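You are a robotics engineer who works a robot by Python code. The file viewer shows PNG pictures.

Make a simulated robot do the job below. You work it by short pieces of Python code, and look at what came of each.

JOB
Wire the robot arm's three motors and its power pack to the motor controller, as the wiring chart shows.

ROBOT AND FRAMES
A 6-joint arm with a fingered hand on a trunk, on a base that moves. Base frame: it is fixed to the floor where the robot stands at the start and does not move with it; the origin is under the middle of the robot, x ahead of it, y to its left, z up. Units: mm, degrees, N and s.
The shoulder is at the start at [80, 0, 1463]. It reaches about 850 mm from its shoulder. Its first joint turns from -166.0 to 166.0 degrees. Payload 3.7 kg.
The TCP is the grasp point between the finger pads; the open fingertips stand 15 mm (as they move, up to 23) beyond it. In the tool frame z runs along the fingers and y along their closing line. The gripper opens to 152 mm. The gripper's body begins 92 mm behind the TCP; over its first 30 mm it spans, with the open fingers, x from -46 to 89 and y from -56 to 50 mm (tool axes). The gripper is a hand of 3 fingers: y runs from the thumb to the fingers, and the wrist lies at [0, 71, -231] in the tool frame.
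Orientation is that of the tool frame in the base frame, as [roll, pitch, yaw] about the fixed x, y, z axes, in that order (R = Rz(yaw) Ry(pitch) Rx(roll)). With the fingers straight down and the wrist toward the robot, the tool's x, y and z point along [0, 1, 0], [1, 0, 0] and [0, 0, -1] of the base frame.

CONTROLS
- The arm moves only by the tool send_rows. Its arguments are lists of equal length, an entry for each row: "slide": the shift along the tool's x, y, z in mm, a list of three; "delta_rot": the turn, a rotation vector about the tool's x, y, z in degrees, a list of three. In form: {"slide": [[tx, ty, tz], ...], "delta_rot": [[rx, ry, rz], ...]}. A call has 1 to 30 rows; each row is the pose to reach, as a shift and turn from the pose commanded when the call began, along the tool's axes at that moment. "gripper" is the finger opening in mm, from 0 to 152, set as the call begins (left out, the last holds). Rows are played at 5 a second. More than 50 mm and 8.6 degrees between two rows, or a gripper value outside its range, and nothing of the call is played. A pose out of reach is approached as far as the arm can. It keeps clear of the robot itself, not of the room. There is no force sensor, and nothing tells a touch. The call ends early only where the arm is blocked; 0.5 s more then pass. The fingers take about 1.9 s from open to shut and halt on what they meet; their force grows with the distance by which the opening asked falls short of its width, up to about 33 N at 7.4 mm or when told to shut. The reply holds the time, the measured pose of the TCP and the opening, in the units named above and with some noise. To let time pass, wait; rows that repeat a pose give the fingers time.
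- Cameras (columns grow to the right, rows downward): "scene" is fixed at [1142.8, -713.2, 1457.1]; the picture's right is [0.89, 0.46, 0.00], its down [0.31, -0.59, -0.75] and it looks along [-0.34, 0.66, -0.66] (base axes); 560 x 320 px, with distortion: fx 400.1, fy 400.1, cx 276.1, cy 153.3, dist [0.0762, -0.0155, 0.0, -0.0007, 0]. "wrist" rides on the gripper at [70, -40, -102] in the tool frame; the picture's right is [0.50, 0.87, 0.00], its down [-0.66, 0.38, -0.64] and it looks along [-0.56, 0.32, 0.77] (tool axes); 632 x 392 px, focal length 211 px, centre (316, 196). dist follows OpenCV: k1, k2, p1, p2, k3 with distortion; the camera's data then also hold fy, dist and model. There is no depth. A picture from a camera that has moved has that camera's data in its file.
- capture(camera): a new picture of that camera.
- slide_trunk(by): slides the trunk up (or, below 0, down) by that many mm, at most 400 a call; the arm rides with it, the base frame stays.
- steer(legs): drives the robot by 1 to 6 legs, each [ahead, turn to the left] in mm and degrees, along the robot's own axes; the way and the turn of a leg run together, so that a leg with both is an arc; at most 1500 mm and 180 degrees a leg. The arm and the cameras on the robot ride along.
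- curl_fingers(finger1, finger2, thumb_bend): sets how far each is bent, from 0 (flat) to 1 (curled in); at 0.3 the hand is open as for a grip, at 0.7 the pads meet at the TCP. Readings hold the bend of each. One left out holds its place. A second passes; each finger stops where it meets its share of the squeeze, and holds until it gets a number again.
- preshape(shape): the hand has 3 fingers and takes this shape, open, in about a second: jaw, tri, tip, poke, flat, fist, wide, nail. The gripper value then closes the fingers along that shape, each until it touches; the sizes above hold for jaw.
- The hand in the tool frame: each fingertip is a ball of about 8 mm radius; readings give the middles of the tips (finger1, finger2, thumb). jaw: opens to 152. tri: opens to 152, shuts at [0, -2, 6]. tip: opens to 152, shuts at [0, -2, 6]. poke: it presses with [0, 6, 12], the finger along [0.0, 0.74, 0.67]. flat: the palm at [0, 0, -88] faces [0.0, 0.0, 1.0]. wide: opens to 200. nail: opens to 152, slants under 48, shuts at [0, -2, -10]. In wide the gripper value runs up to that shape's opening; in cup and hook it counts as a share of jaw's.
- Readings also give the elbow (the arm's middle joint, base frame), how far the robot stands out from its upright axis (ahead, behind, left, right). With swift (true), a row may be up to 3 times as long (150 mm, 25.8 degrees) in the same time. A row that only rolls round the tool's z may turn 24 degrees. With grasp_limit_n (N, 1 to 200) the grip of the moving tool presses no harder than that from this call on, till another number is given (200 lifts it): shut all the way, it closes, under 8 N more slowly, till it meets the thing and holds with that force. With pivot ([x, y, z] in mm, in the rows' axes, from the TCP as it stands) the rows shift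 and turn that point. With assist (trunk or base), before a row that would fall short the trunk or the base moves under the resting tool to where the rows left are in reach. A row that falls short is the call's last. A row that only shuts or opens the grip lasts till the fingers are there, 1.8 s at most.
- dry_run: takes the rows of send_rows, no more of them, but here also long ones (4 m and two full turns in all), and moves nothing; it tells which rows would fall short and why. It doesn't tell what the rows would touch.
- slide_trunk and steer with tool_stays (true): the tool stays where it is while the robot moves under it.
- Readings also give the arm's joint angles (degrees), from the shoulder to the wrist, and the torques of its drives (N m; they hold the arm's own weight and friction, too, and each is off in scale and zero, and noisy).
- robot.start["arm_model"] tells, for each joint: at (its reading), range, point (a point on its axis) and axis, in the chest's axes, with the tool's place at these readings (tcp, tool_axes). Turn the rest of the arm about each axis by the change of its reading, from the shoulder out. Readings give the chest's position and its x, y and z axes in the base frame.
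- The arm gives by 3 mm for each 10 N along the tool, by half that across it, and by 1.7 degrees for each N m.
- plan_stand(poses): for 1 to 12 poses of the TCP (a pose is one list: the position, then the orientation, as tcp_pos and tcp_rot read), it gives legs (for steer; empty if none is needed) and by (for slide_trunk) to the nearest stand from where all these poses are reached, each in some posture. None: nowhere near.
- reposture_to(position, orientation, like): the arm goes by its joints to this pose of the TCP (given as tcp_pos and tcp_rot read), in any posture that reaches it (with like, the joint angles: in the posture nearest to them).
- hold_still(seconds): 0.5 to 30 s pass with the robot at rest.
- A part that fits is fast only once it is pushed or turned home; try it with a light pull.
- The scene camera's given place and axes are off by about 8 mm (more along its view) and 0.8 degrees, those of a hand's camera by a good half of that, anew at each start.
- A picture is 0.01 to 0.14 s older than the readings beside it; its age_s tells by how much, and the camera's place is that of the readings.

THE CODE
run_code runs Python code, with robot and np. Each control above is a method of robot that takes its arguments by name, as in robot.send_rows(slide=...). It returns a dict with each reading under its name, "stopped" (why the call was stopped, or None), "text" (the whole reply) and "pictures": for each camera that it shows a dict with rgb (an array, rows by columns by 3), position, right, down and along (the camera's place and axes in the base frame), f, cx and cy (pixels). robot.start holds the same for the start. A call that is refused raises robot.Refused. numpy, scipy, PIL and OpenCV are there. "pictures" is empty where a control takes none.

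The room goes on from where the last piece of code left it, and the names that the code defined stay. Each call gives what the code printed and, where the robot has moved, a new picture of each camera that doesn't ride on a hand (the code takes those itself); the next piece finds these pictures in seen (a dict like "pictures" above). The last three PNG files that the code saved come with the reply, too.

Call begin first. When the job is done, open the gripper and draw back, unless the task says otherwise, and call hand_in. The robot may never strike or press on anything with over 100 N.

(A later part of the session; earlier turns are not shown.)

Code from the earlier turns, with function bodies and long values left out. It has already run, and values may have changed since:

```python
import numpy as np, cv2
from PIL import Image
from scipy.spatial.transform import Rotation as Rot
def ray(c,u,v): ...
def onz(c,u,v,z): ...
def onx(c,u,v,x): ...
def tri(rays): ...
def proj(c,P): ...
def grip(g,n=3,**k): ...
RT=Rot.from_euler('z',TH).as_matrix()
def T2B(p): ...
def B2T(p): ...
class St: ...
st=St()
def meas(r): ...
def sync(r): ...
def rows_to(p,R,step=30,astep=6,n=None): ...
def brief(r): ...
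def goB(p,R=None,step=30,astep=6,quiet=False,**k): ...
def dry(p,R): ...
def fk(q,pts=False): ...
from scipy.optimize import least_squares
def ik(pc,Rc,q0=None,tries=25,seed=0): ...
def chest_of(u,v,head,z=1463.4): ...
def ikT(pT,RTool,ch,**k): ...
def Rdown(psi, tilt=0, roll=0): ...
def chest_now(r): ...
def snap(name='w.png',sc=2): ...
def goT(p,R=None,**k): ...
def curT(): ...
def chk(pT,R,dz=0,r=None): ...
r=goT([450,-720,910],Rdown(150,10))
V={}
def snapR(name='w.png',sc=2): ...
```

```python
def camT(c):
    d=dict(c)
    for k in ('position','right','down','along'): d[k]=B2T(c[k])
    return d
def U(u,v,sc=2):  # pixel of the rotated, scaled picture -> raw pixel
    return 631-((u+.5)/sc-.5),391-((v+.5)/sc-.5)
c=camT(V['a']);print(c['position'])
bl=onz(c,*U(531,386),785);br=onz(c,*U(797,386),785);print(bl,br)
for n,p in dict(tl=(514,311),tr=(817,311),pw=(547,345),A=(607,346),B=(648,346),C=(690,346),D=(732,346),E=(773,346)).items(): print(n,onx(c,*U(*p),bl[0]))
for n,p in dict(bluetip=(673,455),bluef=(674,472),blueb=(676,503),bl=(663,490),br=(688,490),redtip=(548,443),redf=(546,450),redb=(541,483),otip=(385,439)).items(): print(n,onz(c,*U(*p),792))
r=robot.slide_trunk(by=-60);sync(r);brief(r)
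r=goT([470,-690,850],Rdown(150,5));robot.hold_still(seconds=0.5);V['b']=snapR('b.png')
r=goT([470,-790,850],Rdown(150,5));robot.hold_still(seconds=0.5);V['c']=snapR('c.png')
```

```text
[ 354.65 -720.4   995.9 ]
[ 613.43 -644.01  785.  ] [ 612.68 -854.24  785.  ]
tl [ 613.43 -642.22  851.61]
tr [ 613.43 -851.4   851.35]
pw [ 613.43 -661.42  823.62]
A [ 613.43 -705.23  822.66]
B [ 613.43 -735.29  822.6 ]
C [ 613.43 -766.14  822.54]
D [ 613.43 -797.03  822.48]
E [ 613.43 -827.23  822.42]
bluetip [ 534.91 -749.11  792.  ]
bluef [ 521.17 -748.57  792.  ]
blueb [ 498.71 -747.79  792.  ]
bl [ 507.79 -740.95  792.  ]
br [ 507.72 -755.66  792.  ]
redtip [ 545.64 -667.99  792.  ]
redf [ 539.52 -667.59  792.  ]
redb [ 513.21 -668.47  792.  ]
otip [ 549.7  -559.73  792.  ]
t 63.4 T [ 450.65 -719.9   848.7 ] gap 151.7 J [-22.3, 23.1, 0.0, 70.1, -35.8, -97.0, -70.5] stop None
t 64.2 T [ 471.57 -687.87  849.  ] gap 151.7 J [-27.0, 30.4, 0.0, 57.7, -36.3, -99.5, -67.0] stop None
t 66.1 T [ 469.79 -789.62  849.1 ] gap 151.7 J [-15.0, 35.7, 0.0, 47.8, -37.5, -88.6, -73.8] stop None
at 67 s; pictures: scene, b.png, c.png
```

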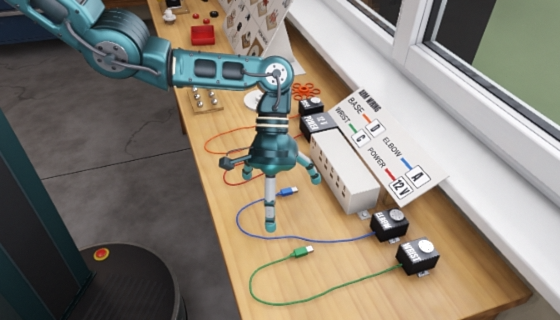

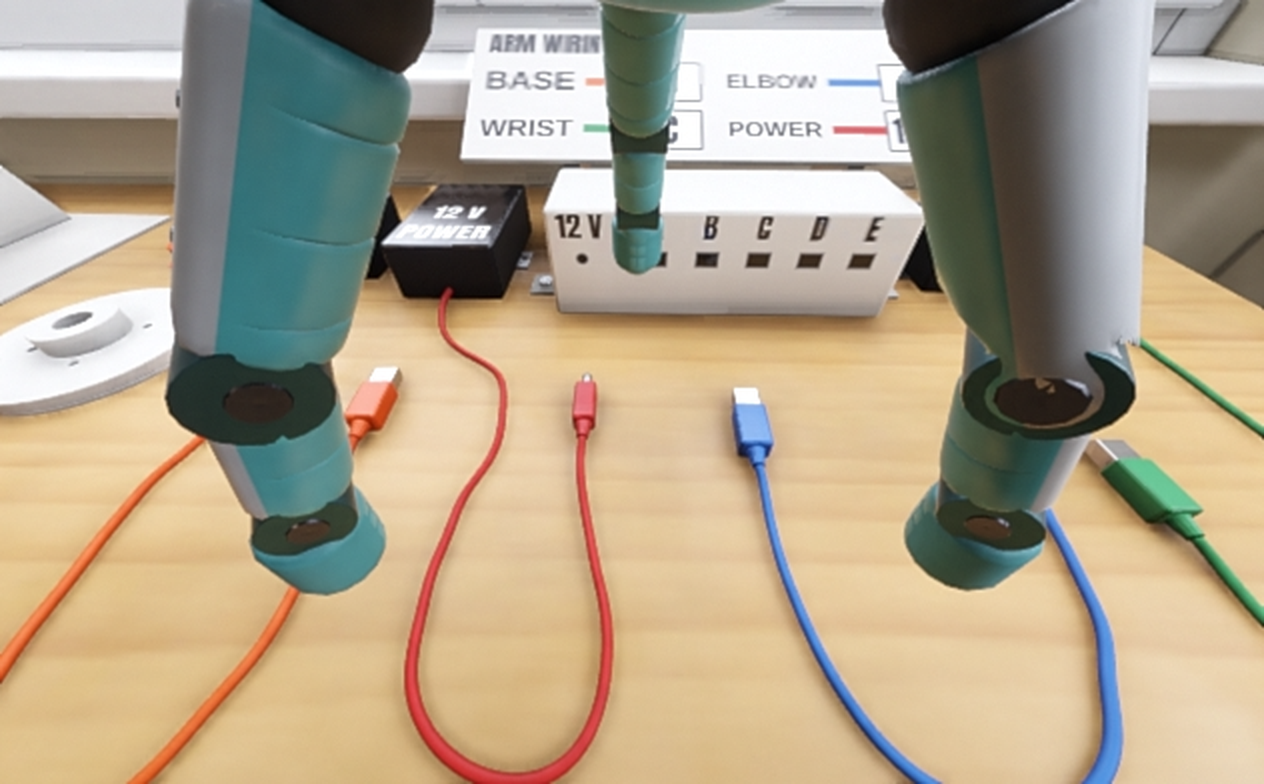

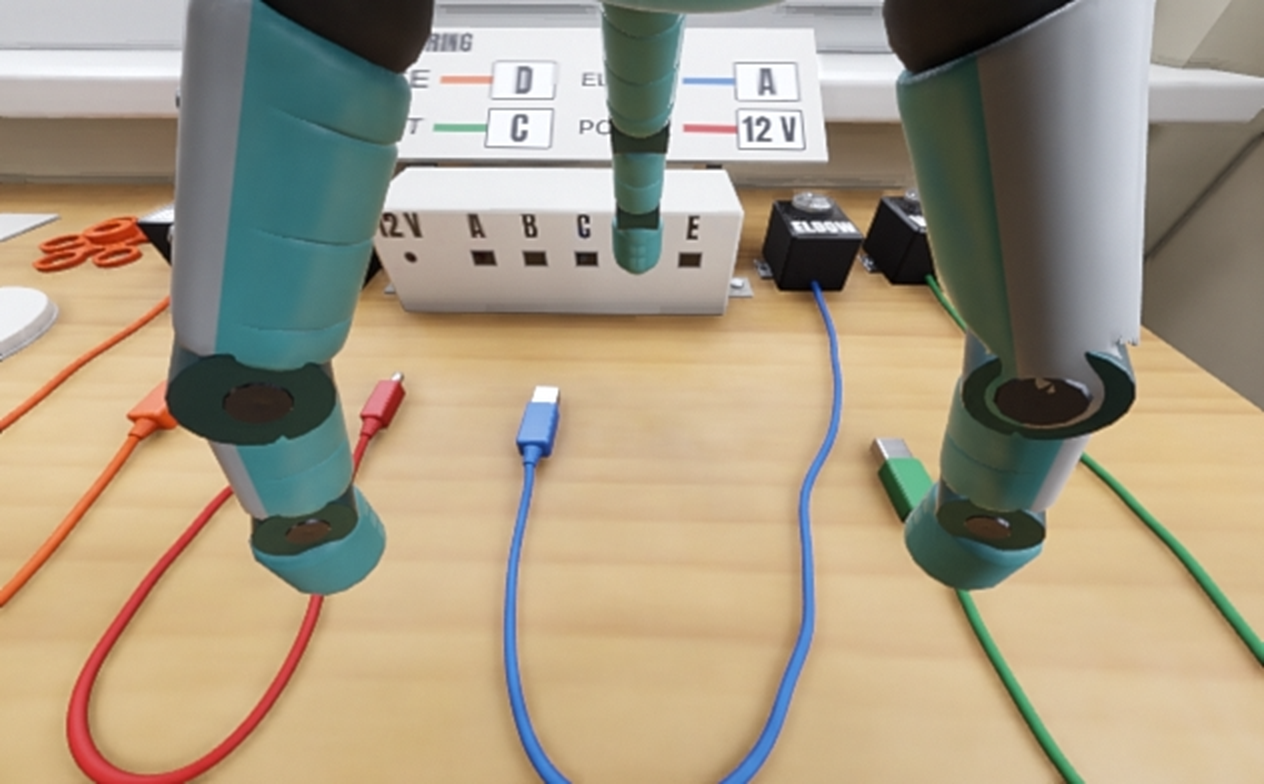

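```python
def crop(c,u0,v0,u1,v1,sc=8,name=None,grid=True,gam=1.0):
    # coordinates in the 180-degree rotated picture, raw pixel scale
    im=c['rgb'][::-1,::-1][v0:v1,u0:u1]
    if gam!=1: im=(255*(im/255.)**gam).astype(np.uint8)
    im=cv2.resize(np.ascontiguousarray(im),None,fx=sc,fy=sc,interpolation=cv2.INTER_CUBIC)
    if grid:
        for u in range((u0//10+1)*10,u1,10):
            x=int((u-u0+.5)*sc);cv2.line(im,(x,0),(x,8),(255,255,0),1);cv2.putText(im,str(u),(x-12,20),0,.4,(255,255,0),1)
        for v in range((v0//10+1)*10,v1,10):
            y=int((v-v0+.5)*sc);cv2.line(im,(0,y),(8,y),(255,255,0),1);cv2.putText(im,str(v),(10,y+4),0,.4,(255,255,0),1)
    if name: Image.fromarray(im).save(name)
    return im
r=goT([510,-715,830],Rdown(150,0));robot.hold_still(seconds=0.5);V['d']=snapR('d.png')
crop(V['d'],240,70,460,150,6,'e.png',gam=.6)
crop(V['d'],230,180,420,290,7,'f.png');
```

```text
!! time_s: 67.7
tcp_pos: [876.4, -149.7, 838.3]
tcp_rot: [179.3, 1.7, -163.3]
finger_gap: 151.7
shape: tri
bend: [0.3, 0.3, 0.3]
fingertips: [[72.9, 42.7, 6.3], [-72.7, 41.8, 5.9], [0.5, -85.1, 5.3]]
joint angles: [-21.8, 49.6, 0.0, 16.3, -37.9, -81.3, -59.6]
joint torques: [0.41, 14.27, 0.43, 3.65, -0.38, -0.25, -0.14]
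elbow: [667.8, -218.1, 1205.1]
out of reach, approached as far as the arm can: row 3 (row 3: the arm is stretched; short by 30.0 mm and 2.0 degrees)
joints allow a turn about the tool's z of: [0.0, -90.0]
trunk travel left (down, up): [-763.0, 77.0]
robot x, y, heading: [361.0, -397.2, 13.6]
stands out: [645.0, 268.0, 304.0, 304.0]
chest position: [358.2, -399.3, 1402.8]
chest axes: [[0.9717, 0.2362, -0.0002], [-0.2362, 0.9717, -0.0001], [0.0002, 0.0002, 1.0]]
at 68 s; pictures: scene, d.png, e.png, f.png
```

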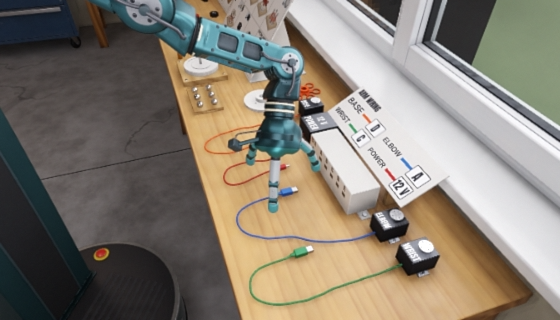

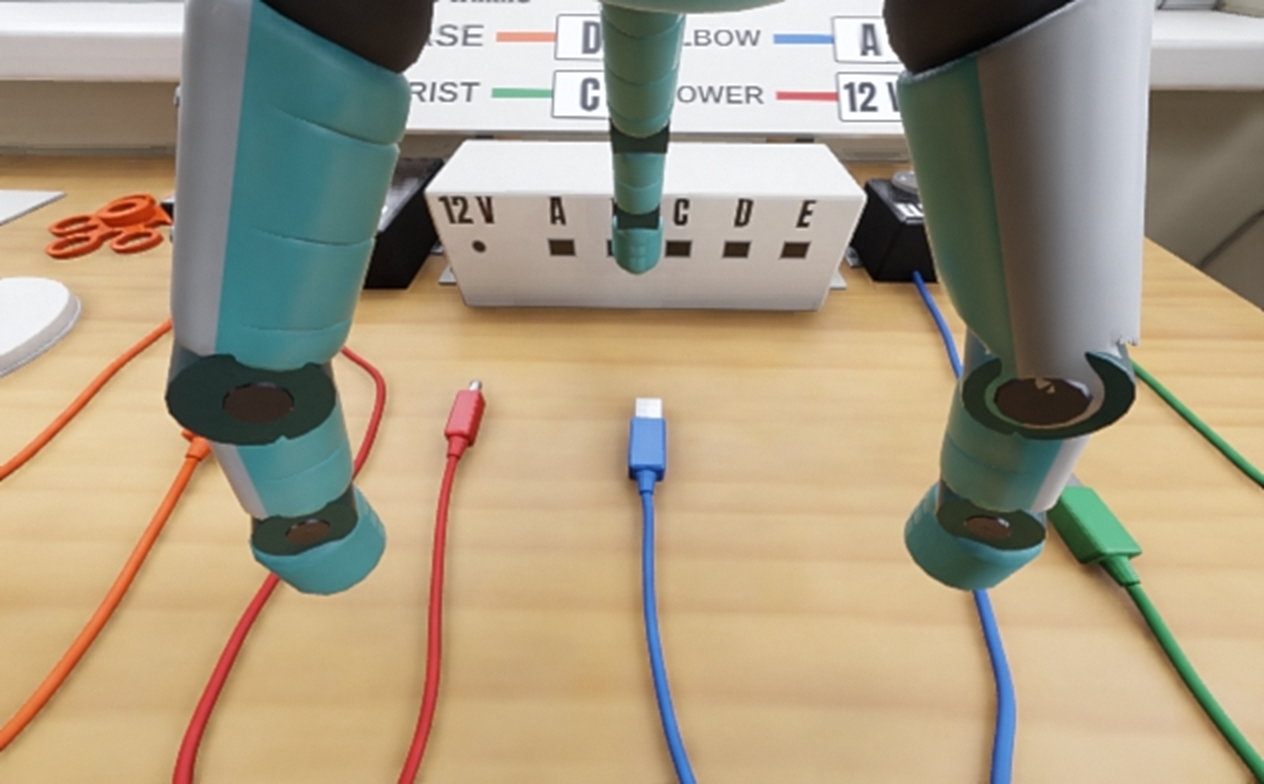

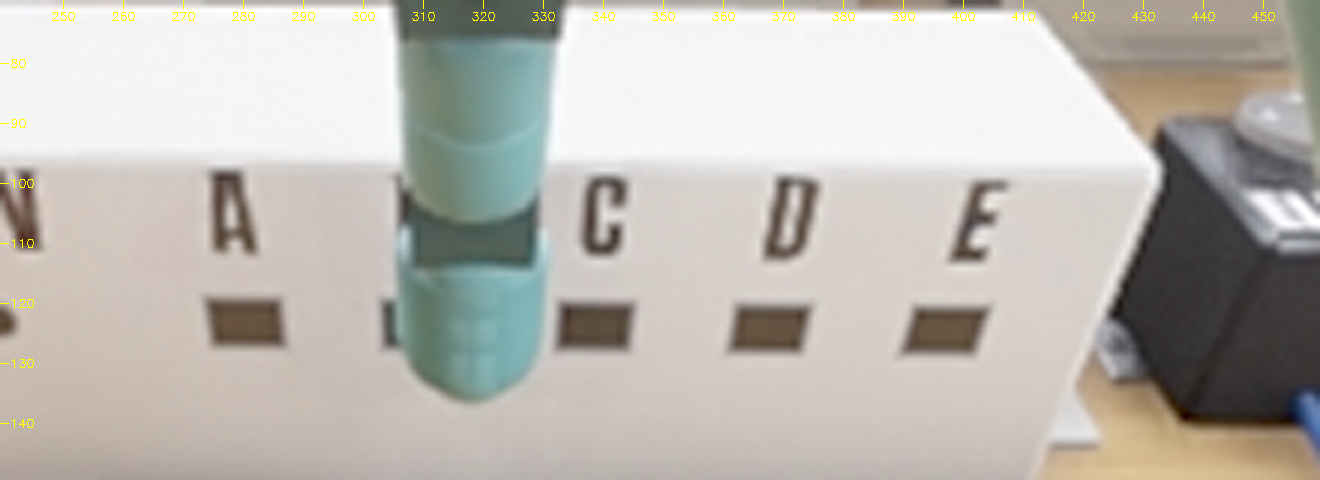

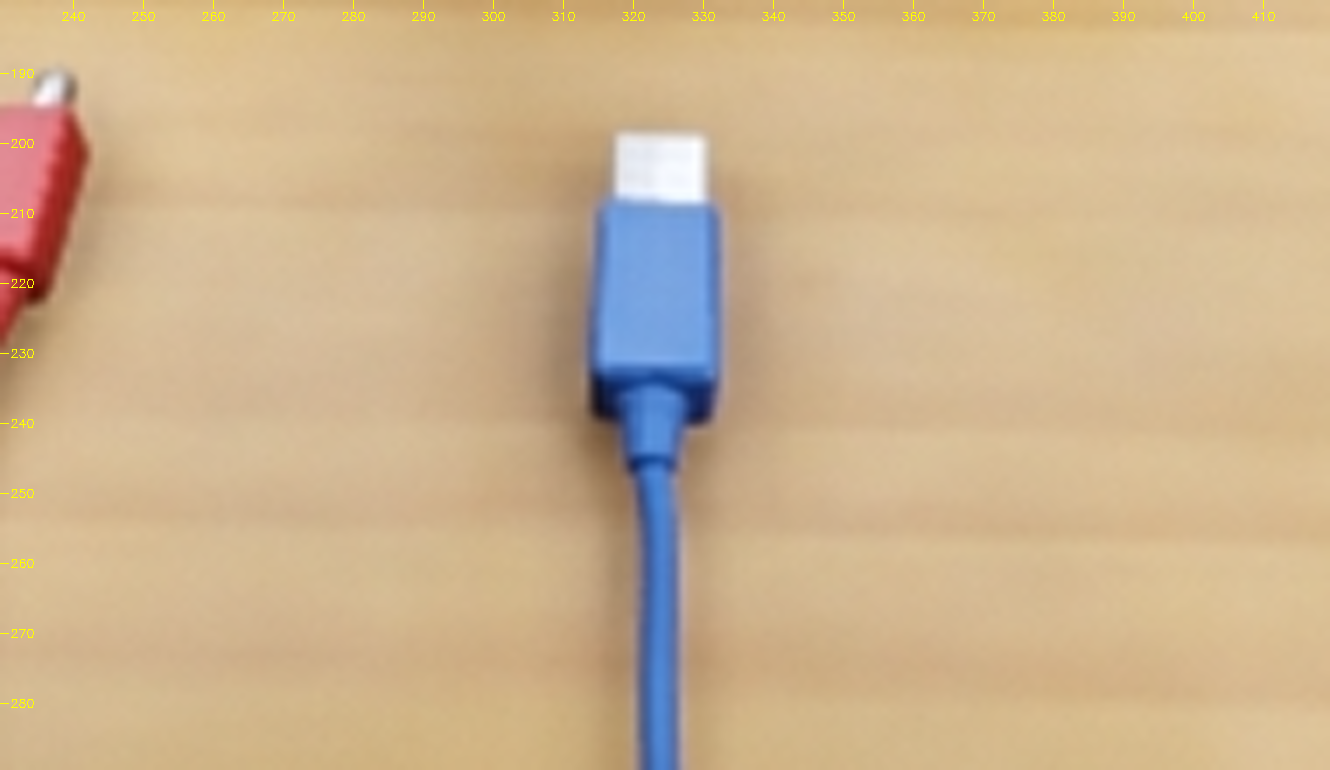

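```python
for dz in (0,-50,-100,-150):
  for t in (20,30):
    print(dz,t,[chk(p,Rdown(150,t),dz) for p in ([533,-560,800],[470,-905,800],[600,-660,830],[600,-800,830],[450,-740,900])])
r=goT([460,-740,900],Rdown(150,25))
ims=[]
for b in (0,0.1,0.2,0.5,0.8,0.9,1.0):
    r=robot.curl_fingers(finger1=0.64,finger2=b,thumb_bend=0.64)
    print(b,r['fingertips'],r['bend'],r['finger_gap'])
    s=robot.capture(camera='scene')['pictures']['scene']['rgb']
    ims.append(cv2.resize(s[70:210,200:350],None,fx=3,fy=3,interpolation=cv2.INTER_CUBIC))
ims.append(ims[-1]*0)
Image.fromarray(np.vstack([np.hstack(ims[:4]),np.hstack(ims[4:])])).save('s.png')
c=snapR()
```

```text
0 20 [[[-43, 39, 0, 29, -33, -79, -34]], [], [], [], [[-18, 17, 0, 90, -34, -98, -76]]]
0 30 [[[-43, 27, 0, 49, -35, -78, -32]], [[3, 32, 0, 39, -31, -49, -71]], [[-31, 48, 0, 13, -40, -60, -33]], [], [[-17, 10, 0, 97, -30, -90, -72]]]
-50 20 [[[-43, 32, 0, 53, -33, -94, -44]], [[1, 35, 0, 48, -32, -68, -79]], [[-31, 55, 0, 13, -36, -73, -44]], [], [[-18, 19, 0, 98, -35, -106, -82]]]
-50 30 [[[-43, 24, 0, 65, -35, -89, -40]], [[3, 28, 0, 59, -26, -63, -80]], [[-31, 37, 0, 48, -34, -79, -48]], [[-15, 47, 0, 30, -34, -63, -57]], [[-17, 13, 0, 105, -31, -99, -77]]]
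-100 20 [[[-43, 31, 0, 66, -34, -104, -51]], [[1, 33, 0, 62, -30, -79, -86]], [[-31, 46, 0, 45, -34, -92, -57]], [[-16, 58, 0, 20, -35, -72, -61]], [[-18, 23, 0, 104, -37, -114, -88]]]
-100 30 [[[-43, 24, 0, 77, -35, -99, -46]], [[3, 27, 0, 72, -24, -73, -85]], [[-31, 36, 0, 62, -33, -89, -55]], [[-15, 42, 0, 50, -31, -76, -66]], [[-17, 16, 0, 112, -32, -108, -83]]]
-150 20 [[[-43, 32, 0, 76, -36, -112, -57]], [[1, 34, 0, 72, -29, -88, -91]], [[-31, 46, 0, 56, -35, -101, -63]], [[-16, 52, 0, 43, -33, -87, -71]], []]
-150 30 [[[-43, 25, 0, 86, -36, -107, -52]], [[3, 28, 0, 81, -23, -83, -89]], [[-31, 37, 0, 71, -34, -97, -61]], [[-15, 42, 0, 61, -30, -85, -71]], []]
t 69.9 T [ 462.08 -738.96  900.7 ] gap 151.7 J [-17.7, 15.4, 0.0, 91.3, -31.9, -94.0, -73.6] stop None
0 [[18.8, 10.9, 6.7], [-97.7, 56.2, -11.1], [-0.1, -21.7, 8.4]] [0.63, 0.05, 0.64] 22.7
0.1 [[18.2, 9.7, 6.4], [-93.1, 53.7, -7.7], [0.7, -20.3, 6.7]] [0.64, 0.1, 0.64] 19.6
0.2 [[18.2, 9.7, 6.4], [-84.3, 48.5, -0.3], [0.7, -20.3, 6.7]] [0.64, 0.2, 0.64] 19.6
0.5 [[18.2, 9.7, 6.4], [-47.0, 27.6, 8.4], [0.7, -20.3, 6.7]] [0.64, 0.45, 0.64] 19.6
0.8 [[18.2, 9.7, 6.4], [5.8, -3.1, -7.7], [0.7, -20.3, 6.7]] [0.64, 0.79, 0.64] 19.6
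0.9 [[18.2, 9.7, 6.4], [15.3, -8.7, -28.1], [0.7, -20.3, 6.7]] [0.64, 0.9, 0.65] 19.6
1.0 [[18.2, 9.7, 6.4], [17.4, -10.7, -47.1], [0.2, -14.2, 0.9]] [0.64, 1.0, 0.65] 15.3
at 78 s; pictures: scene, s.png, w.png
```

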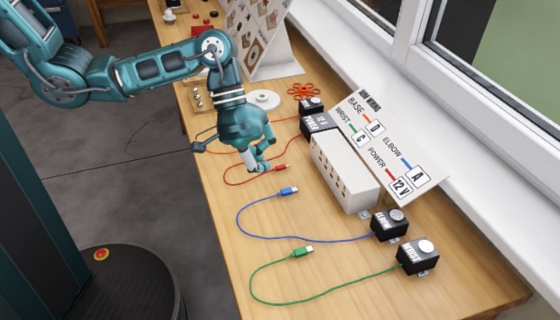

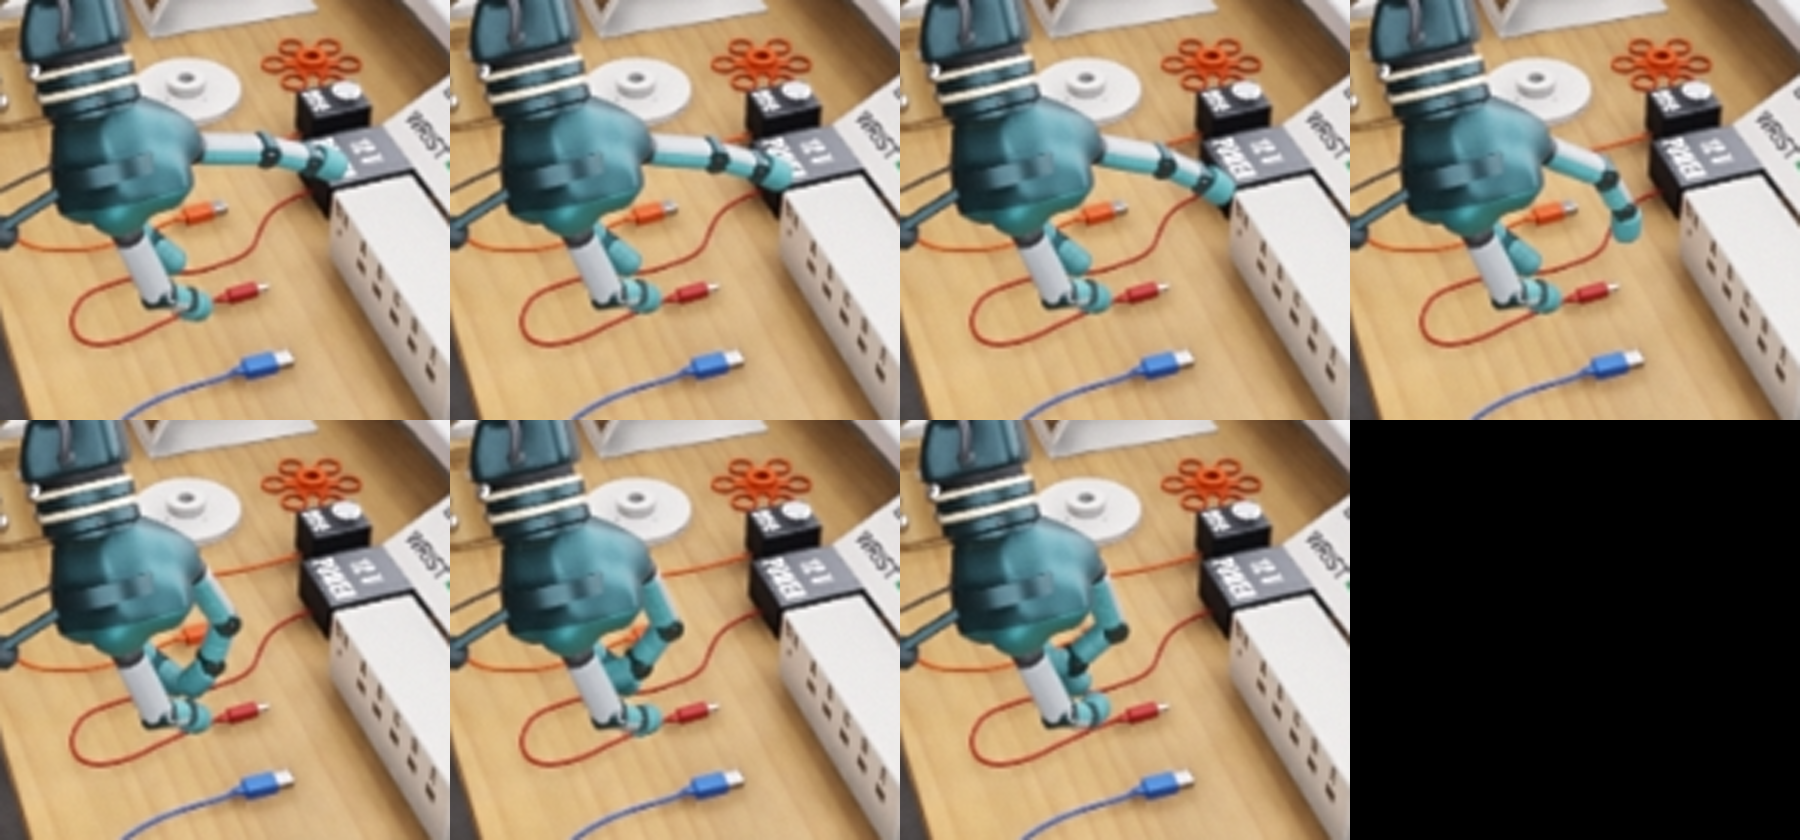

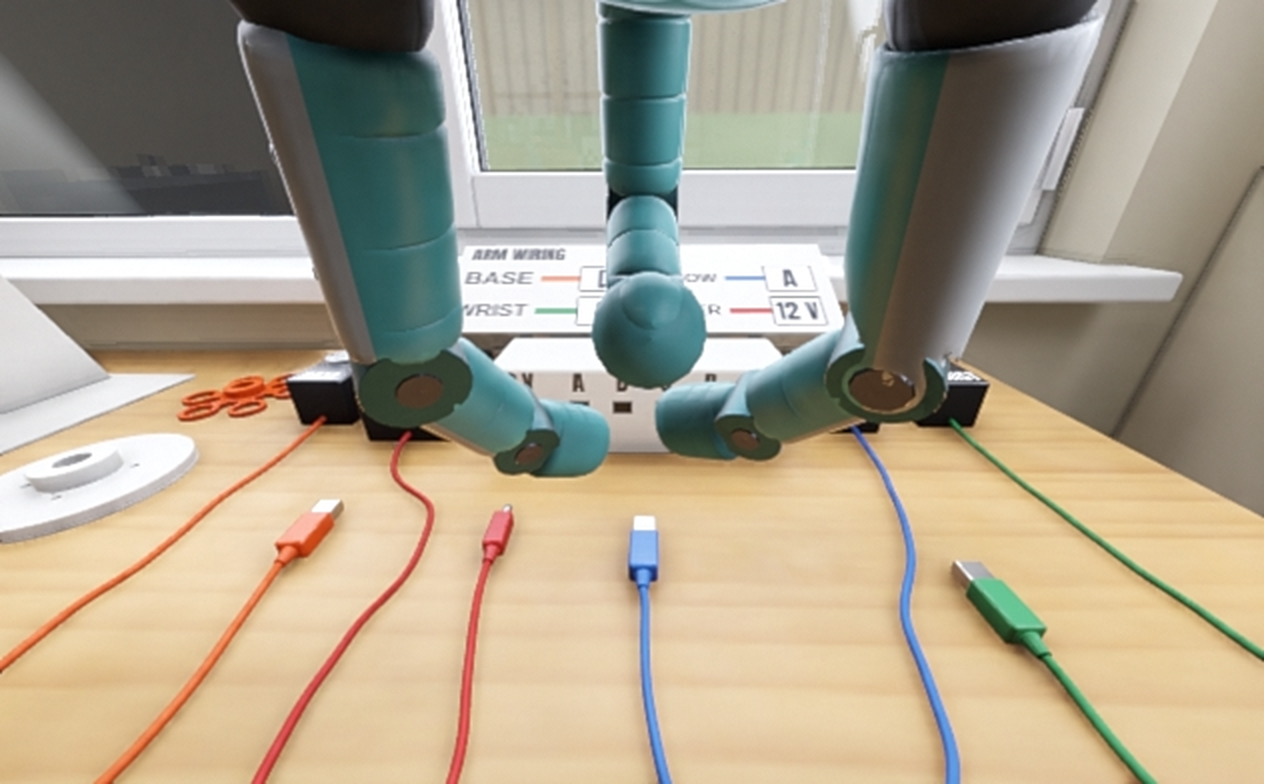

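```python
r=robot.preshape(shape='jaw');r=grip(152,1)
r=robot.slide_trunk(by=-90,tool_stays=True);sync(r);brief(r)
poses=[([480,-750,880],150,20),([500,-700,840],150,15),([500,-800,840],150,15),([500,-750,835],150,32),([490,-680,850],130,15),([490,-810,850],175,15),([500,-750,830],150,0),([440,-750,850],150,5)]
print([chk(p,Rdown(a,t)) for p,a,t in poses])
CAL=[]
def shot(name=None):
    robot.hold_still(seconds=0.5)
    rr=robot.capture(camera='wrist');c=rr['pictures']['wrist']
    c['cmd']=(st.p.copy(),st.R.copy());c['meas']=meas(st.last)
    if name: Image.fromarray(c['rgb'][::-1,::-1]).resize((1264,784),Image.LANCZOS).save(name)
    return c
for p,a,t in poses:
    if not chk(p,Rdown(a,t)): print('skip',p);continue
    r=goT(p,Rdown(a,t));c=shot();CAL.append(c)
    print('   cam in tool(meas)',c['meas'][1].T@(c['position']-c['meas'][0]),'cmd',st.R.T@(c['position']-st.p))
ims=[c['rgb'][::-1,::-1] for c in CAL]
while len(ims)<9: ims.append(ims[0]*0)
Image.fromarray(np.vstack([np.hstack(ims[i:i+3]) for i in (0,3,6)])).save('w.png')
```

```text
t 81.0 T [ 461.11 -740.71  900.8 ] gap 151.6 J [-17.8, 20.0, 0.0, 104.2, -33.8, -108.8, -83.3] stop None
[[[-18, 25, 0, 92, -35, -106, -82]], [[-25, 29, 0, 77, -36, -105, -73]], [[-13, 33, 0, 69, -34, -96, -80]], [[-17, 18, 0, 89, -30, -89, -71]], [], [[-12, 26, 0, 82, -33, -83, -104]], [[-21, 44, 0, 46, -39, -101, -76]], [[-19, 27, 0, 82, -40, -111, -87]]]
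t 81.8 T [ 480.48 -748.67  878.3 ] gap 151.6 J [-18.0, 24.8, 0.0, 92.1, -34.6, -106.2, -82.0] stop None
   cam in tool(meas) [  68.71  -40.28 -103.54] cmd [  69.7   -40.04 -101.3 ]
t 83.4 T [ 500.26 -698.86  840.8 ] gap 151.6 J [-25.5, 28.5, 0.0, 77.8, -36.0, -105.3, -72.9] stop None
   cam in tool(meas) [  69.02  -39.77 -102.13] cmd [  69.54  -39.   -102.42]
t 85.2 T [ 500.67 -798.26  840.7 ] gap 151.6 J [-13.4, 32.7, 0.0, 70.2, -34.2, -96.0, -80.7] stop None
   cam in tool(meas) [  70.03  -39.88 -101.81] cmd [  70.28  -38.55 -102.02]
t 86.8 T [ 499.27 -749.48  836.5 ] gap 151.6 J [-17.0, 17.9, 0.0, 89.9, -29.8, -88.7, -70.4] stop None
   cam in tool(meas) [  69.08  -39.98 -100.59] cmd [  70.16  -39.59 -101.51]
skip [490, -680, 850]
t 89.0 T [ 490.63 -810.64  849.6 ] gap 151.6 J [-11.6, 26.5, 0.0, 81.7, -33.1, -83.4, -104.4] stop None
   cam in tool(meas) [  68.32  -40.08 -101.66] cmd [  67.71  -40.75 -101.12]
t 90.8 T [ 501.54 -749.55  829.5 ] gap 151.6 J [-20.7, 43.4, 0.0, 47.4, -38.4, -101.7, -76.3] stop None
   cam in tool(meas) [  70.97  -42.06 -101.27] cmd [  70.44  -41.06 -100.3 ]
t 92.4 T [ 441.46 -750.2   849.9 ] gap 151.6 J [-18.5, 27.0, 0.0, 82.7, -39.8, -111.4, -87.2] stop None
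   cam in tool(meas) [  70.64  -40.93 -102.55] cmd [  69.67  -40.96 -101.83]
at 93 s; pictures: scene, w.png
```

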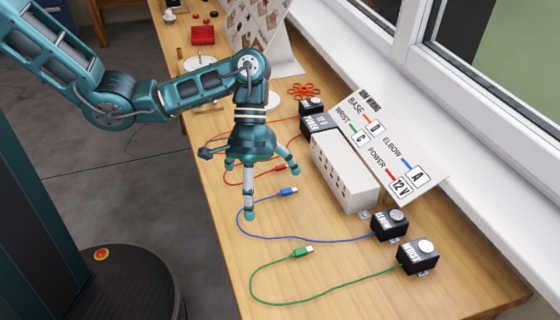

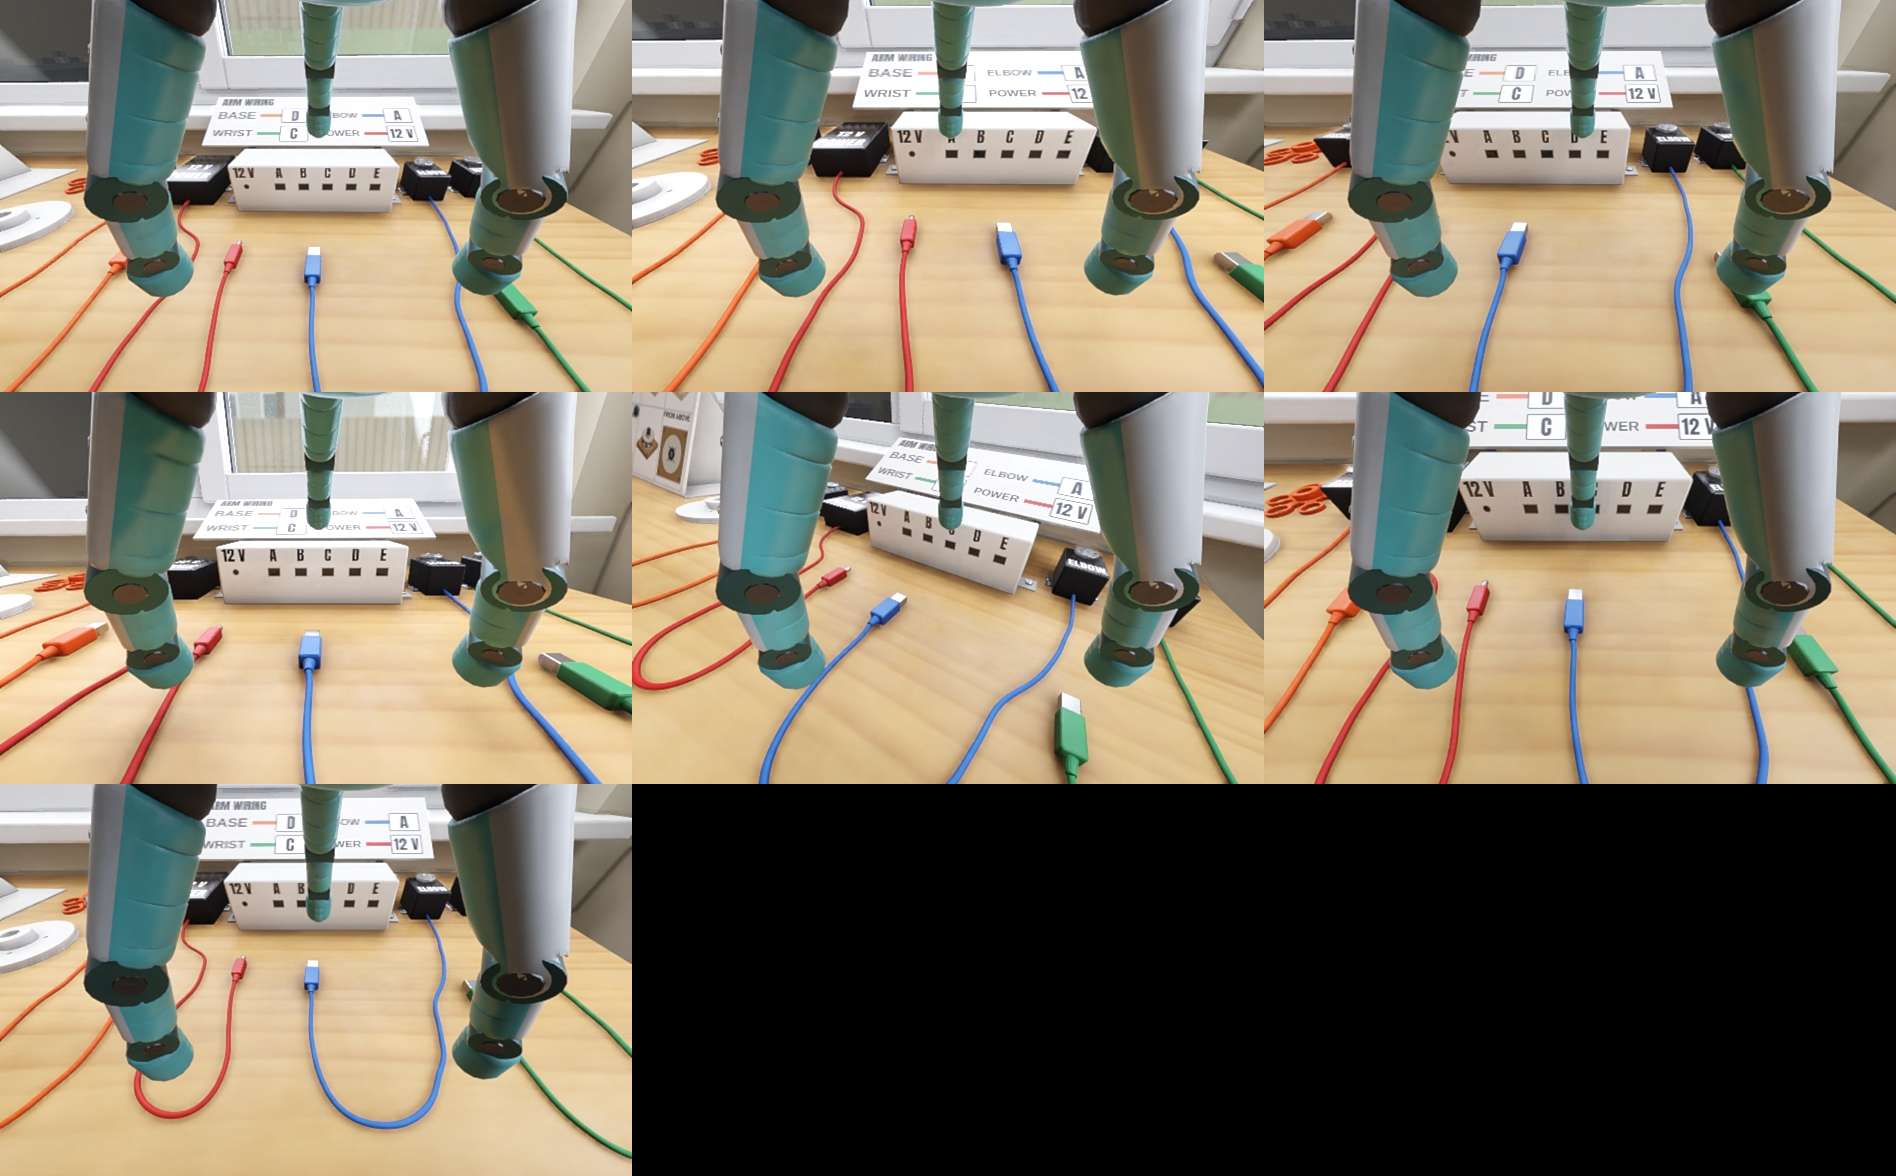

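```python
ALL=[V[k] for k in 'abcd']+CAL
SK=['12','A','B','C','D','E']
S_guess={k:np.array([613,v,822.6]) for k,v in zip(SK,(-661.4,-705.2,-735.5,-766.1,-797,-827.3))}
def blob(c,uv,dbg=False):
    g=c['rgb'].astype(float)[...,0]
    u,v=int(round(uv[0])),int(round(uv[1]))
    if not(20<u<612 and 20<v<372): return None
    sub=g[v-14:v+15,u-16:u+17]
    bg=np.percentile(sub,75);dk=np.percentile(sub[8:21,10:23],8)
    if bg-dk<40:return None
    m=(sub<(bg+dk)/2).astype(np.uint8)
    n,lab,stt,cen=cv2.connectedComponentsWithStats(m)
    best=None
    for i in range(1,n):
        x,y,w_,h,a=stt[i]
        if x==0 or y==0 or x+w_>=33 or y+h>=29 or a<10: continue
        d=np.hypot(cen[i][0]-16,cen[i][1]-14)
        if d<6 and (best is None or d<best[0]): best=(d,i)
    if best is None:return None
    M=(lab==best[1]).astype(np.uint8);D=cv2.dilate(M,np.ones((3,3),np.uint8))
    ring=cv2.dilate(D,np.ones((3,3),np.uint8))-D
    rg=sub[ring>0]
    if np.percentile(rg,5)<np.median(rg)-35:return None
    bg=np.median(rg);dk=np.median(sub[M>0])
    wgt=np.clip((bg-sub)/(bg-dk),0,1)*D
    yy,xx=np.mgrid[:29,:33]
    return np.array([(wgt*xx).sum()/wgt.sum()+u-16,(wgt*yy).sum()/wgt.sum()+v-14]),wgt.sum()
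OBS=[]
for i,c in enumerate(ALL):
    ct=camT(c);row=[]
    for j,k in enumerate(SK):
        uv=proj(ct,S_guess[k]);b=blob(c,uv)
        if b is not None: OBS.append((i,j,b[0]));row.append((k,np.round(b[0]-uv,1).tolist()))
    print(i,row)
def corr(c,x):
    # x: 3 shift (camera axes), 3 rotvec deg (camera axes)
    d=dict(c);M=np.array([c['right'],c['down'],c['along']]).T
    u_,_,vt=np.linalg.svd(M);M=u_@vt
    d['position']=c['position']+M@x[:3]
    M=M@Rot.from_rotvec(x[3:6],degrees=True).as_matrix()
    d['right'],d['down'],d['along']=M.T
    return d
def resid(x):
    P=x[6:].reshape(-1,3);cs=[corr(camT(c),x[:6]) for c in ALL]
    return np.r_[np.concatenate([proj(cs[i],P[j])-uv for i,j,uv in OBS]),x[:3]/3*.4,x[3:6]/.4*.4]
s=least_squares(resid,np.r_[np.zeros(6),np.concatenate([S_guess[k] for k in SK])],loss='soft_l1',f_scale=.5)
print(s.x[:6]);print(s.x[6:].reshape(-1,3));rs=s.fun[:-6].reshape(-1,2);print(rs.std(0))
for i in range(len(ALL)): print(i,np.mean([rs[n] for n,o in enumerate(OBS) if o[0]==i],0))
```

```text
0 [('12', [0.1, 0.7]), ('A', [0.3, 0.5]), ('B', [0.2, 0.4]), ('C', [0.3, 0.3]), ('D', [0.5, 0.2]), ('E', [0.2, 0.0])]
1 [('12', [-0.3, 1.0]), ('B', [-0.2, 0.6]), ('C', [-0.1, 0.4]), ('D', [0.1, 0.2]), ('E', [-0.2, 0.1])]
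2 [('12', [2.2, 0.5]), ('A', [2.6, 0.3]), ('B', [2.5, 0.1]), ('C', [2.7, 0.1]), ('E', [2.8, -0.3])]
3 [('12', [2.5, 1.0]), ('A', [2.8, 0.6]), ('C', [3.0, 0.2]), ('D', [3.3, -0.2]), ('E', [3.1, -0.4])]
4 [('12', [0.8, -0.1]), ('A', [1.1, -0.2]), ('B', [0.9, -0.4]), ('C', [0.9, -0.4]), ('D', [1.1, -0.5]), ('E', [0.7, -0.6])]
5 [('12', [1.6, 0.9]), ('A', [1.8, 0.9]), ('B', [1.6, 0.8]), ('C', [1.5, 0.8]), ('D', [1.6, 0.7]), ('E', [1.1, 0.6])]
6 [('12', [3.3, 0.5]), ('A', [3.7, 0.4]), ('B', [3.5, 0.3]), ('C', [3.6, 0.3]), ('D', [4.0, 0.1]), ('E', [3.6, -0.0])]
7 [('12', [2.7, -0.4]), ('A', [2.9, -0.3]), ('B', [2.6, -0.4]), ('C', [2.4, -0.3]), ('D', [2.4, -0.3]), ('E', [1.9, -0.3])]
8 [('12', [0.6, 1.2]), ('A', [1.3, 1.4]), ('B', [1.6, 1.4]), ('C', [2.1, 1.6]), ('D', [2.9, 1.7]), ('E', [3.1, 1.7])]
9 [('12', [2.4, 0.3]), ('A', [2.7, -0.0]), ('D', [3.0, -0.7]), ('E', [2.6, -1.0])]
10 [('12', [1.4, 0.0]), ('A', [1.8, -0.1]), ('D', [2.2, -0.5]), ('E', [1.9, -0.6])]
[-0.31  1.16  2.57  0.06  1.02  0.11]
[[ 611.15 -656.87  824.93]
 [ 611.61 -699.49  824.17]
 [ 611.15 -729.57  824.21]
 [ 611.24 -759.41  823.87]
 [ 610.76 -789.38  823.54]
 [ 610.73 -819.28  823.23]]
[0.48 0.46]
0 [ 0.25 -0.58]
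1 [0.89 0.14]
2 [-0.08 -0.09]
3 [-0.38  0.04]
4 [0.51 0.05]
5 [-0.3  -0.46]
6 [-0.45 -0.42]
7 [-0.41  0.5 ]
8 [0.1  0.09]
9 [0.51 0.64]
10 [-0.22  0.65]
at 93 s; pictures: none, as the robot has not moved
```

```python
poses=[([500,-790,850],200,20,0),([480,-860,840],190,10,0),([480,-900,825],150,5,0),([500,-720,850],120,25,0),([530,-600,850],120,25,0),([530,-570,830],150,10,0),([530,-668,825],150,10,0)]
print([chk(p,Rdown(a,t,ro)) for p,a,t,ro in poses])
CAL2=[]
r=goT([480,-770,870],Rdown(160,20))
for p,a,t,ro in poses:
    if not chk(p,Rdown(a,t,ro)): print('skip',p);continue
    r=goT(p,Rdown(a,t,ro));c=shot();CAL2.append(c)
ims=[c['rgb'][::-1,::-1] for c in CAL2]
while len(ims)<9: ims.append(ims[0]*0)
Image.fromarray(np.vstack([np.hstack(ims[i:i+3]) for i in (0,3,6)])).save('w.png')
```

```text
[[[-12, 19, 0, 91, -25, -66, -123]], [[-5, 29, 0, 76, -28, -72, -123]], [[-4, 49, 0, 35, -38, -83, -83]], [[-19, 27, 0, 82, -23, -114, -48]], [], [[-41, 39, 0, 57, -34, -110, -57]], [[-30, 38, 0, 58, -36, -103, -66]]]
t 94.2 T [ 479.95 -770.23  870.2 ] gap 151.6 J [-15.6, 22.9, 0.0, 92.1, -34.2, -97.1, -90.2] stop None
t 96.0 T [ 501.24 -790.42  851.  ] gap 151.6 J [-11.8, 18.7, 0.0, 90.8, -25.5, -66.1, -122.8] stop None
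t 97.7 T [ 480.92 -856.99  839.6 ] gap 151.6 J [-5.3, 28.4, 0.0, 76.3, -27.8, -72.3, -122.8] stop None
t 100.3 T [ 480.31 -899.27  825.5 ] gap 151.6 J [-4.0, 49.2, 0.0, 35.3, -37.5, -83.0, -83.0] stop None
t 102.7 T [ 500.26 -719.23  850.3 ] gap 151.6 J [-19.3, 27.3, 0.0, 82.9, -22.7, -114.4, -47.8] stop None
skip [530, -600, 850]
t 104.8 T [ 530.89 -569.7   831.3 ] gap 151.6 J [-41.0, 38.5, 0.0, 58.3, -34.1, -110.4, -56.9] stop None
!! time_s: 106.6
tcp_pos: [830.9, -56.4, 826.2]
tcp_rot: [174.4, 8.5, -157.3]
finger_gap: 151.3
shape: jaw
bend: [0.3, 0.3, 0.3]
fingertips: [[73.6, 41.9, 6.2], [-73.2, 41.9, 5.4], [0.0, -84.9, 6.2]]
joint angles: [-31.1, 36.5, 0.0, 60.7, -35.0, -101.9, -71.0]
joint torques: [23.28, 14.57, 0.3, 4.58, -9.46, -0.2, 4.55]
elbow: [598.7, -214.8, 1060.3]
joints allow a turn about the tool's z of: [240.0, -100.0]
trunk travel left (down, up): [-673.0, 167.0]
robot x, y, heading: [360.6, -397.3, 13.9]
stands out: [620.0, 268.0, 321.0, 304.0]
chest position: [353.4, -394.5, 1313.7]
chest axes: [[0.9705, 0.2412, 0.0045], [-0.2412, 0.9705, -0.0048], [-0.0055, 0.0036, 1.0]]
at 107 s; pictures: scene, w.png
```

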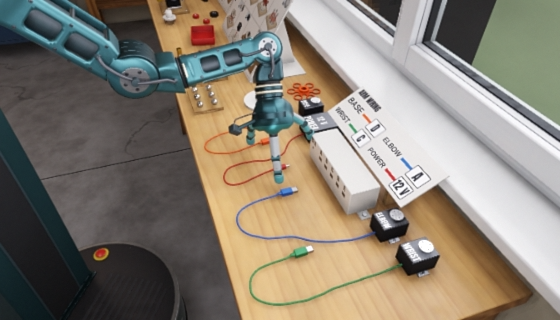

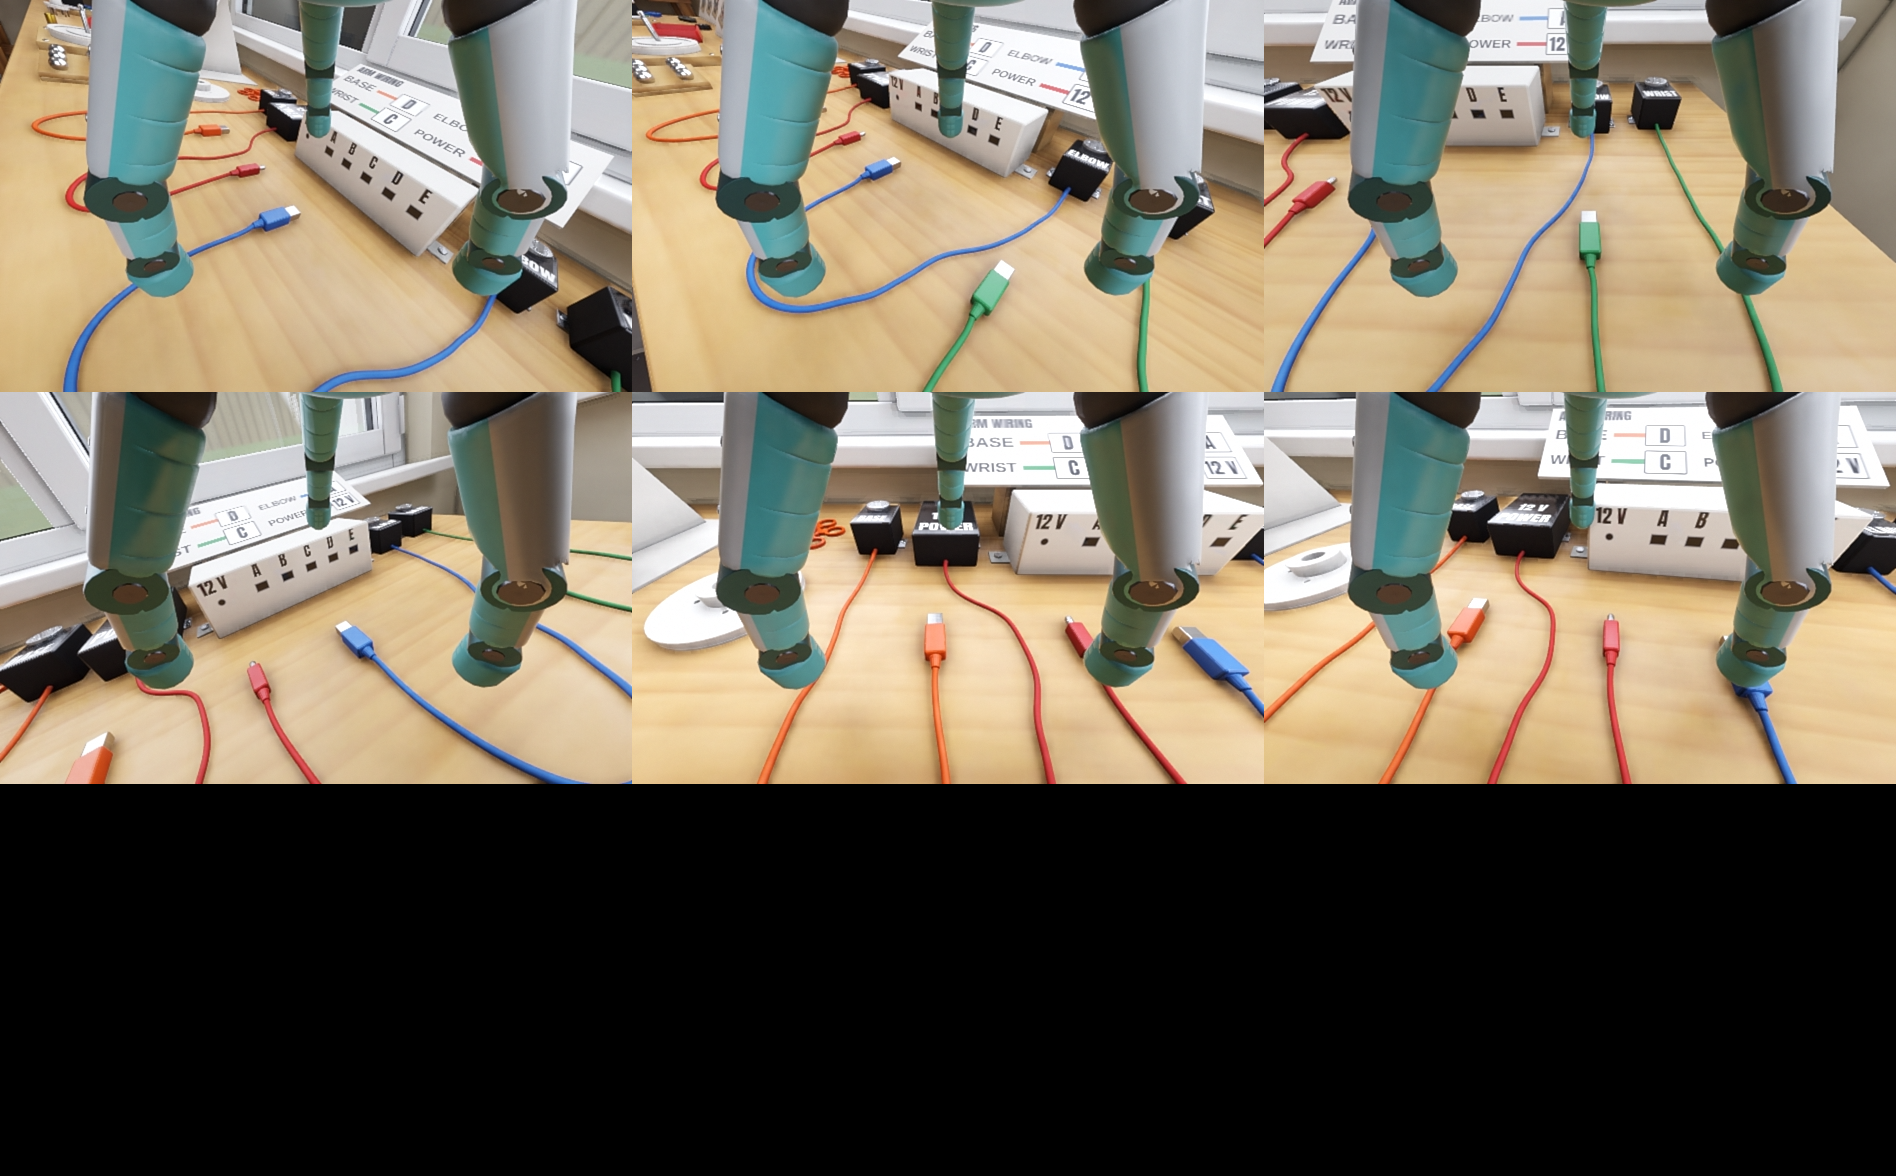

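```python
st.p=T2B([530,-668,825]);st.R=RT@Rdown(150,10)
r=goT([525,-632,827],step=20);print(r['joint torques'],r['tcp_rot'])
r=goT([480,-632,860]);print(r['joint torques'],r['tcp_rot'],r['robot x, y, heading'],r['chest position'])
r=goT([500,-700,840],Rdown(150,15));c=shot('w.png');print(r['text'])
a=CAL[1]['rgb'];b=c['rgb']
Image.fromarray(np.hstack([a[::-1,::-1],b[::-1,::-1]])).save('s.png')
for cc in (CAL[1],c):
    ct=corr(camT(cc),s.x[:6]);print([np.round(onx(ct,*blob(cc,proj(ct,P))[0],611.1),1).tolist() for P in s.x[6:].reshape(-1,3) if blob(cc,proj(ct,P))])
```

```text
t 107.9 T [ 525.81 -632.73  828.1 ] gap 151.9 J [-33.9, 36.6, 0.0, 61.0, -35.5, -106.6, -64.9] stop None
[1.47, 13.92, 0.51, 3.99, -0.94, -0.2, 0.21] [174.8, 8.6, -162.8]
!! time_s: 108.8
tcp_pos: [798.6, -74.4, 851.3]
tcp_rot: [174.6, 8.8, -163.8]
finger_gap: 151.5
shape: jaw
bend: [0.3, 0.3, 0.3]
fingertips: [[73.6, 41.9, 6.2], [-72.5, 41.7, 6.6], [0.0, -84.9, 6.2]]
joint angles: [-33.9, 30.7, 0.0, 76.7, -37.4, -115.1, -69.9]
joint torques: [0.5, 12.72, 0.34, 3.98, -0.38, 0.1, -0.06]
elbow: [574.3, -226.5, 1039.8]
out of reach, approached as far as the arm can: row 2 (row 2: joint 5 at its end (1 is at the shoulder); short by 18.0 mm and 0.0 degrees)
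joints allow a turn about the tool's z of: [0.0, -100.0]
trunk travel left (down, up): [-673.0, 167.0]
robot x, y, heading: [361.0, -397.2, 13.6]
stands out: [588.0, 268.0, 319.0, 304.0]
chest position: [360.5, -398.7, 1313.9]
chest axes: [[0.9717, 0.2363, -0.0005], [-0.2363, 0.9717, -0.0002], [0.0004, 0.0003, 1.0]]
[0.5, 12.72, 0.34, 3.98, -0.38, 0.1, -0.06] [174.6, 8.8, -163.8] [361.0, -397.2, 13.6] [360.5, -398.7, 1313.9]
t 110.0 T [ 500.36 -700.42  838.3 ] gap 151.5 J [-25.3, 28.3, 0.0, 77.9, -36.1, -105.4, -73.3] stop None
time_s: 110.0
tcp_pos: [852.7, -117.7, 838.3]
tcp_rot: [172.3, 12.9, -164.2]
finger_gap: 151.5
shape: jaw
bend: [0.3, 0.3, 0.3]
fingertips: [[73.6, 41.9, 6.2], [-72.5, 41.7, 6.6], [0.0, -84.9, 6.2]]
joint angles: [-25.3, 28.3, 0.0, 77.9, -36.1, -105.4, -73.3]
joint torques: [-0.2, 12.21, 0.24, 4.55, -0.55, 0.08, -0.02]
elbow: [584.2, -260.3, 1029.3]
joints allow a turn about the tool's z of: [20.0, -100.0]
trunk travel left (down, up): [-673.0, 167.0]
robot x, y, heading: [361.0, -397.2, 13.6]
stands out: [628.0, 268.0, 304.0, 304.0]
chest position: [360.0, -398.8, 1313.9]
chest axes: [[0.9717, 0.2362, -0.0001], [-0.2362, 0.9717, -0.0003], [0.0, 0.0003, 1.0]]
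[[611.1, -656.8, 825.2], [611.1, -699.5, 824.9], [611.1, -729.2, 824.6], [611.1, -759.0, 824.4], [611.1, -788.8, 824.1], [611.1, -818.6, 823.9]]
[[611.1, -657.0, 824.8], [611.1, -699.8, 824.5], [611.1, -729.7, 824.3], [611.1, -759.6, 824.0], [611.1, -789.5, 823.7], [611.1, -819.4, 823.4]]
at 111 s; pictures: scene, w.png, s.png
```

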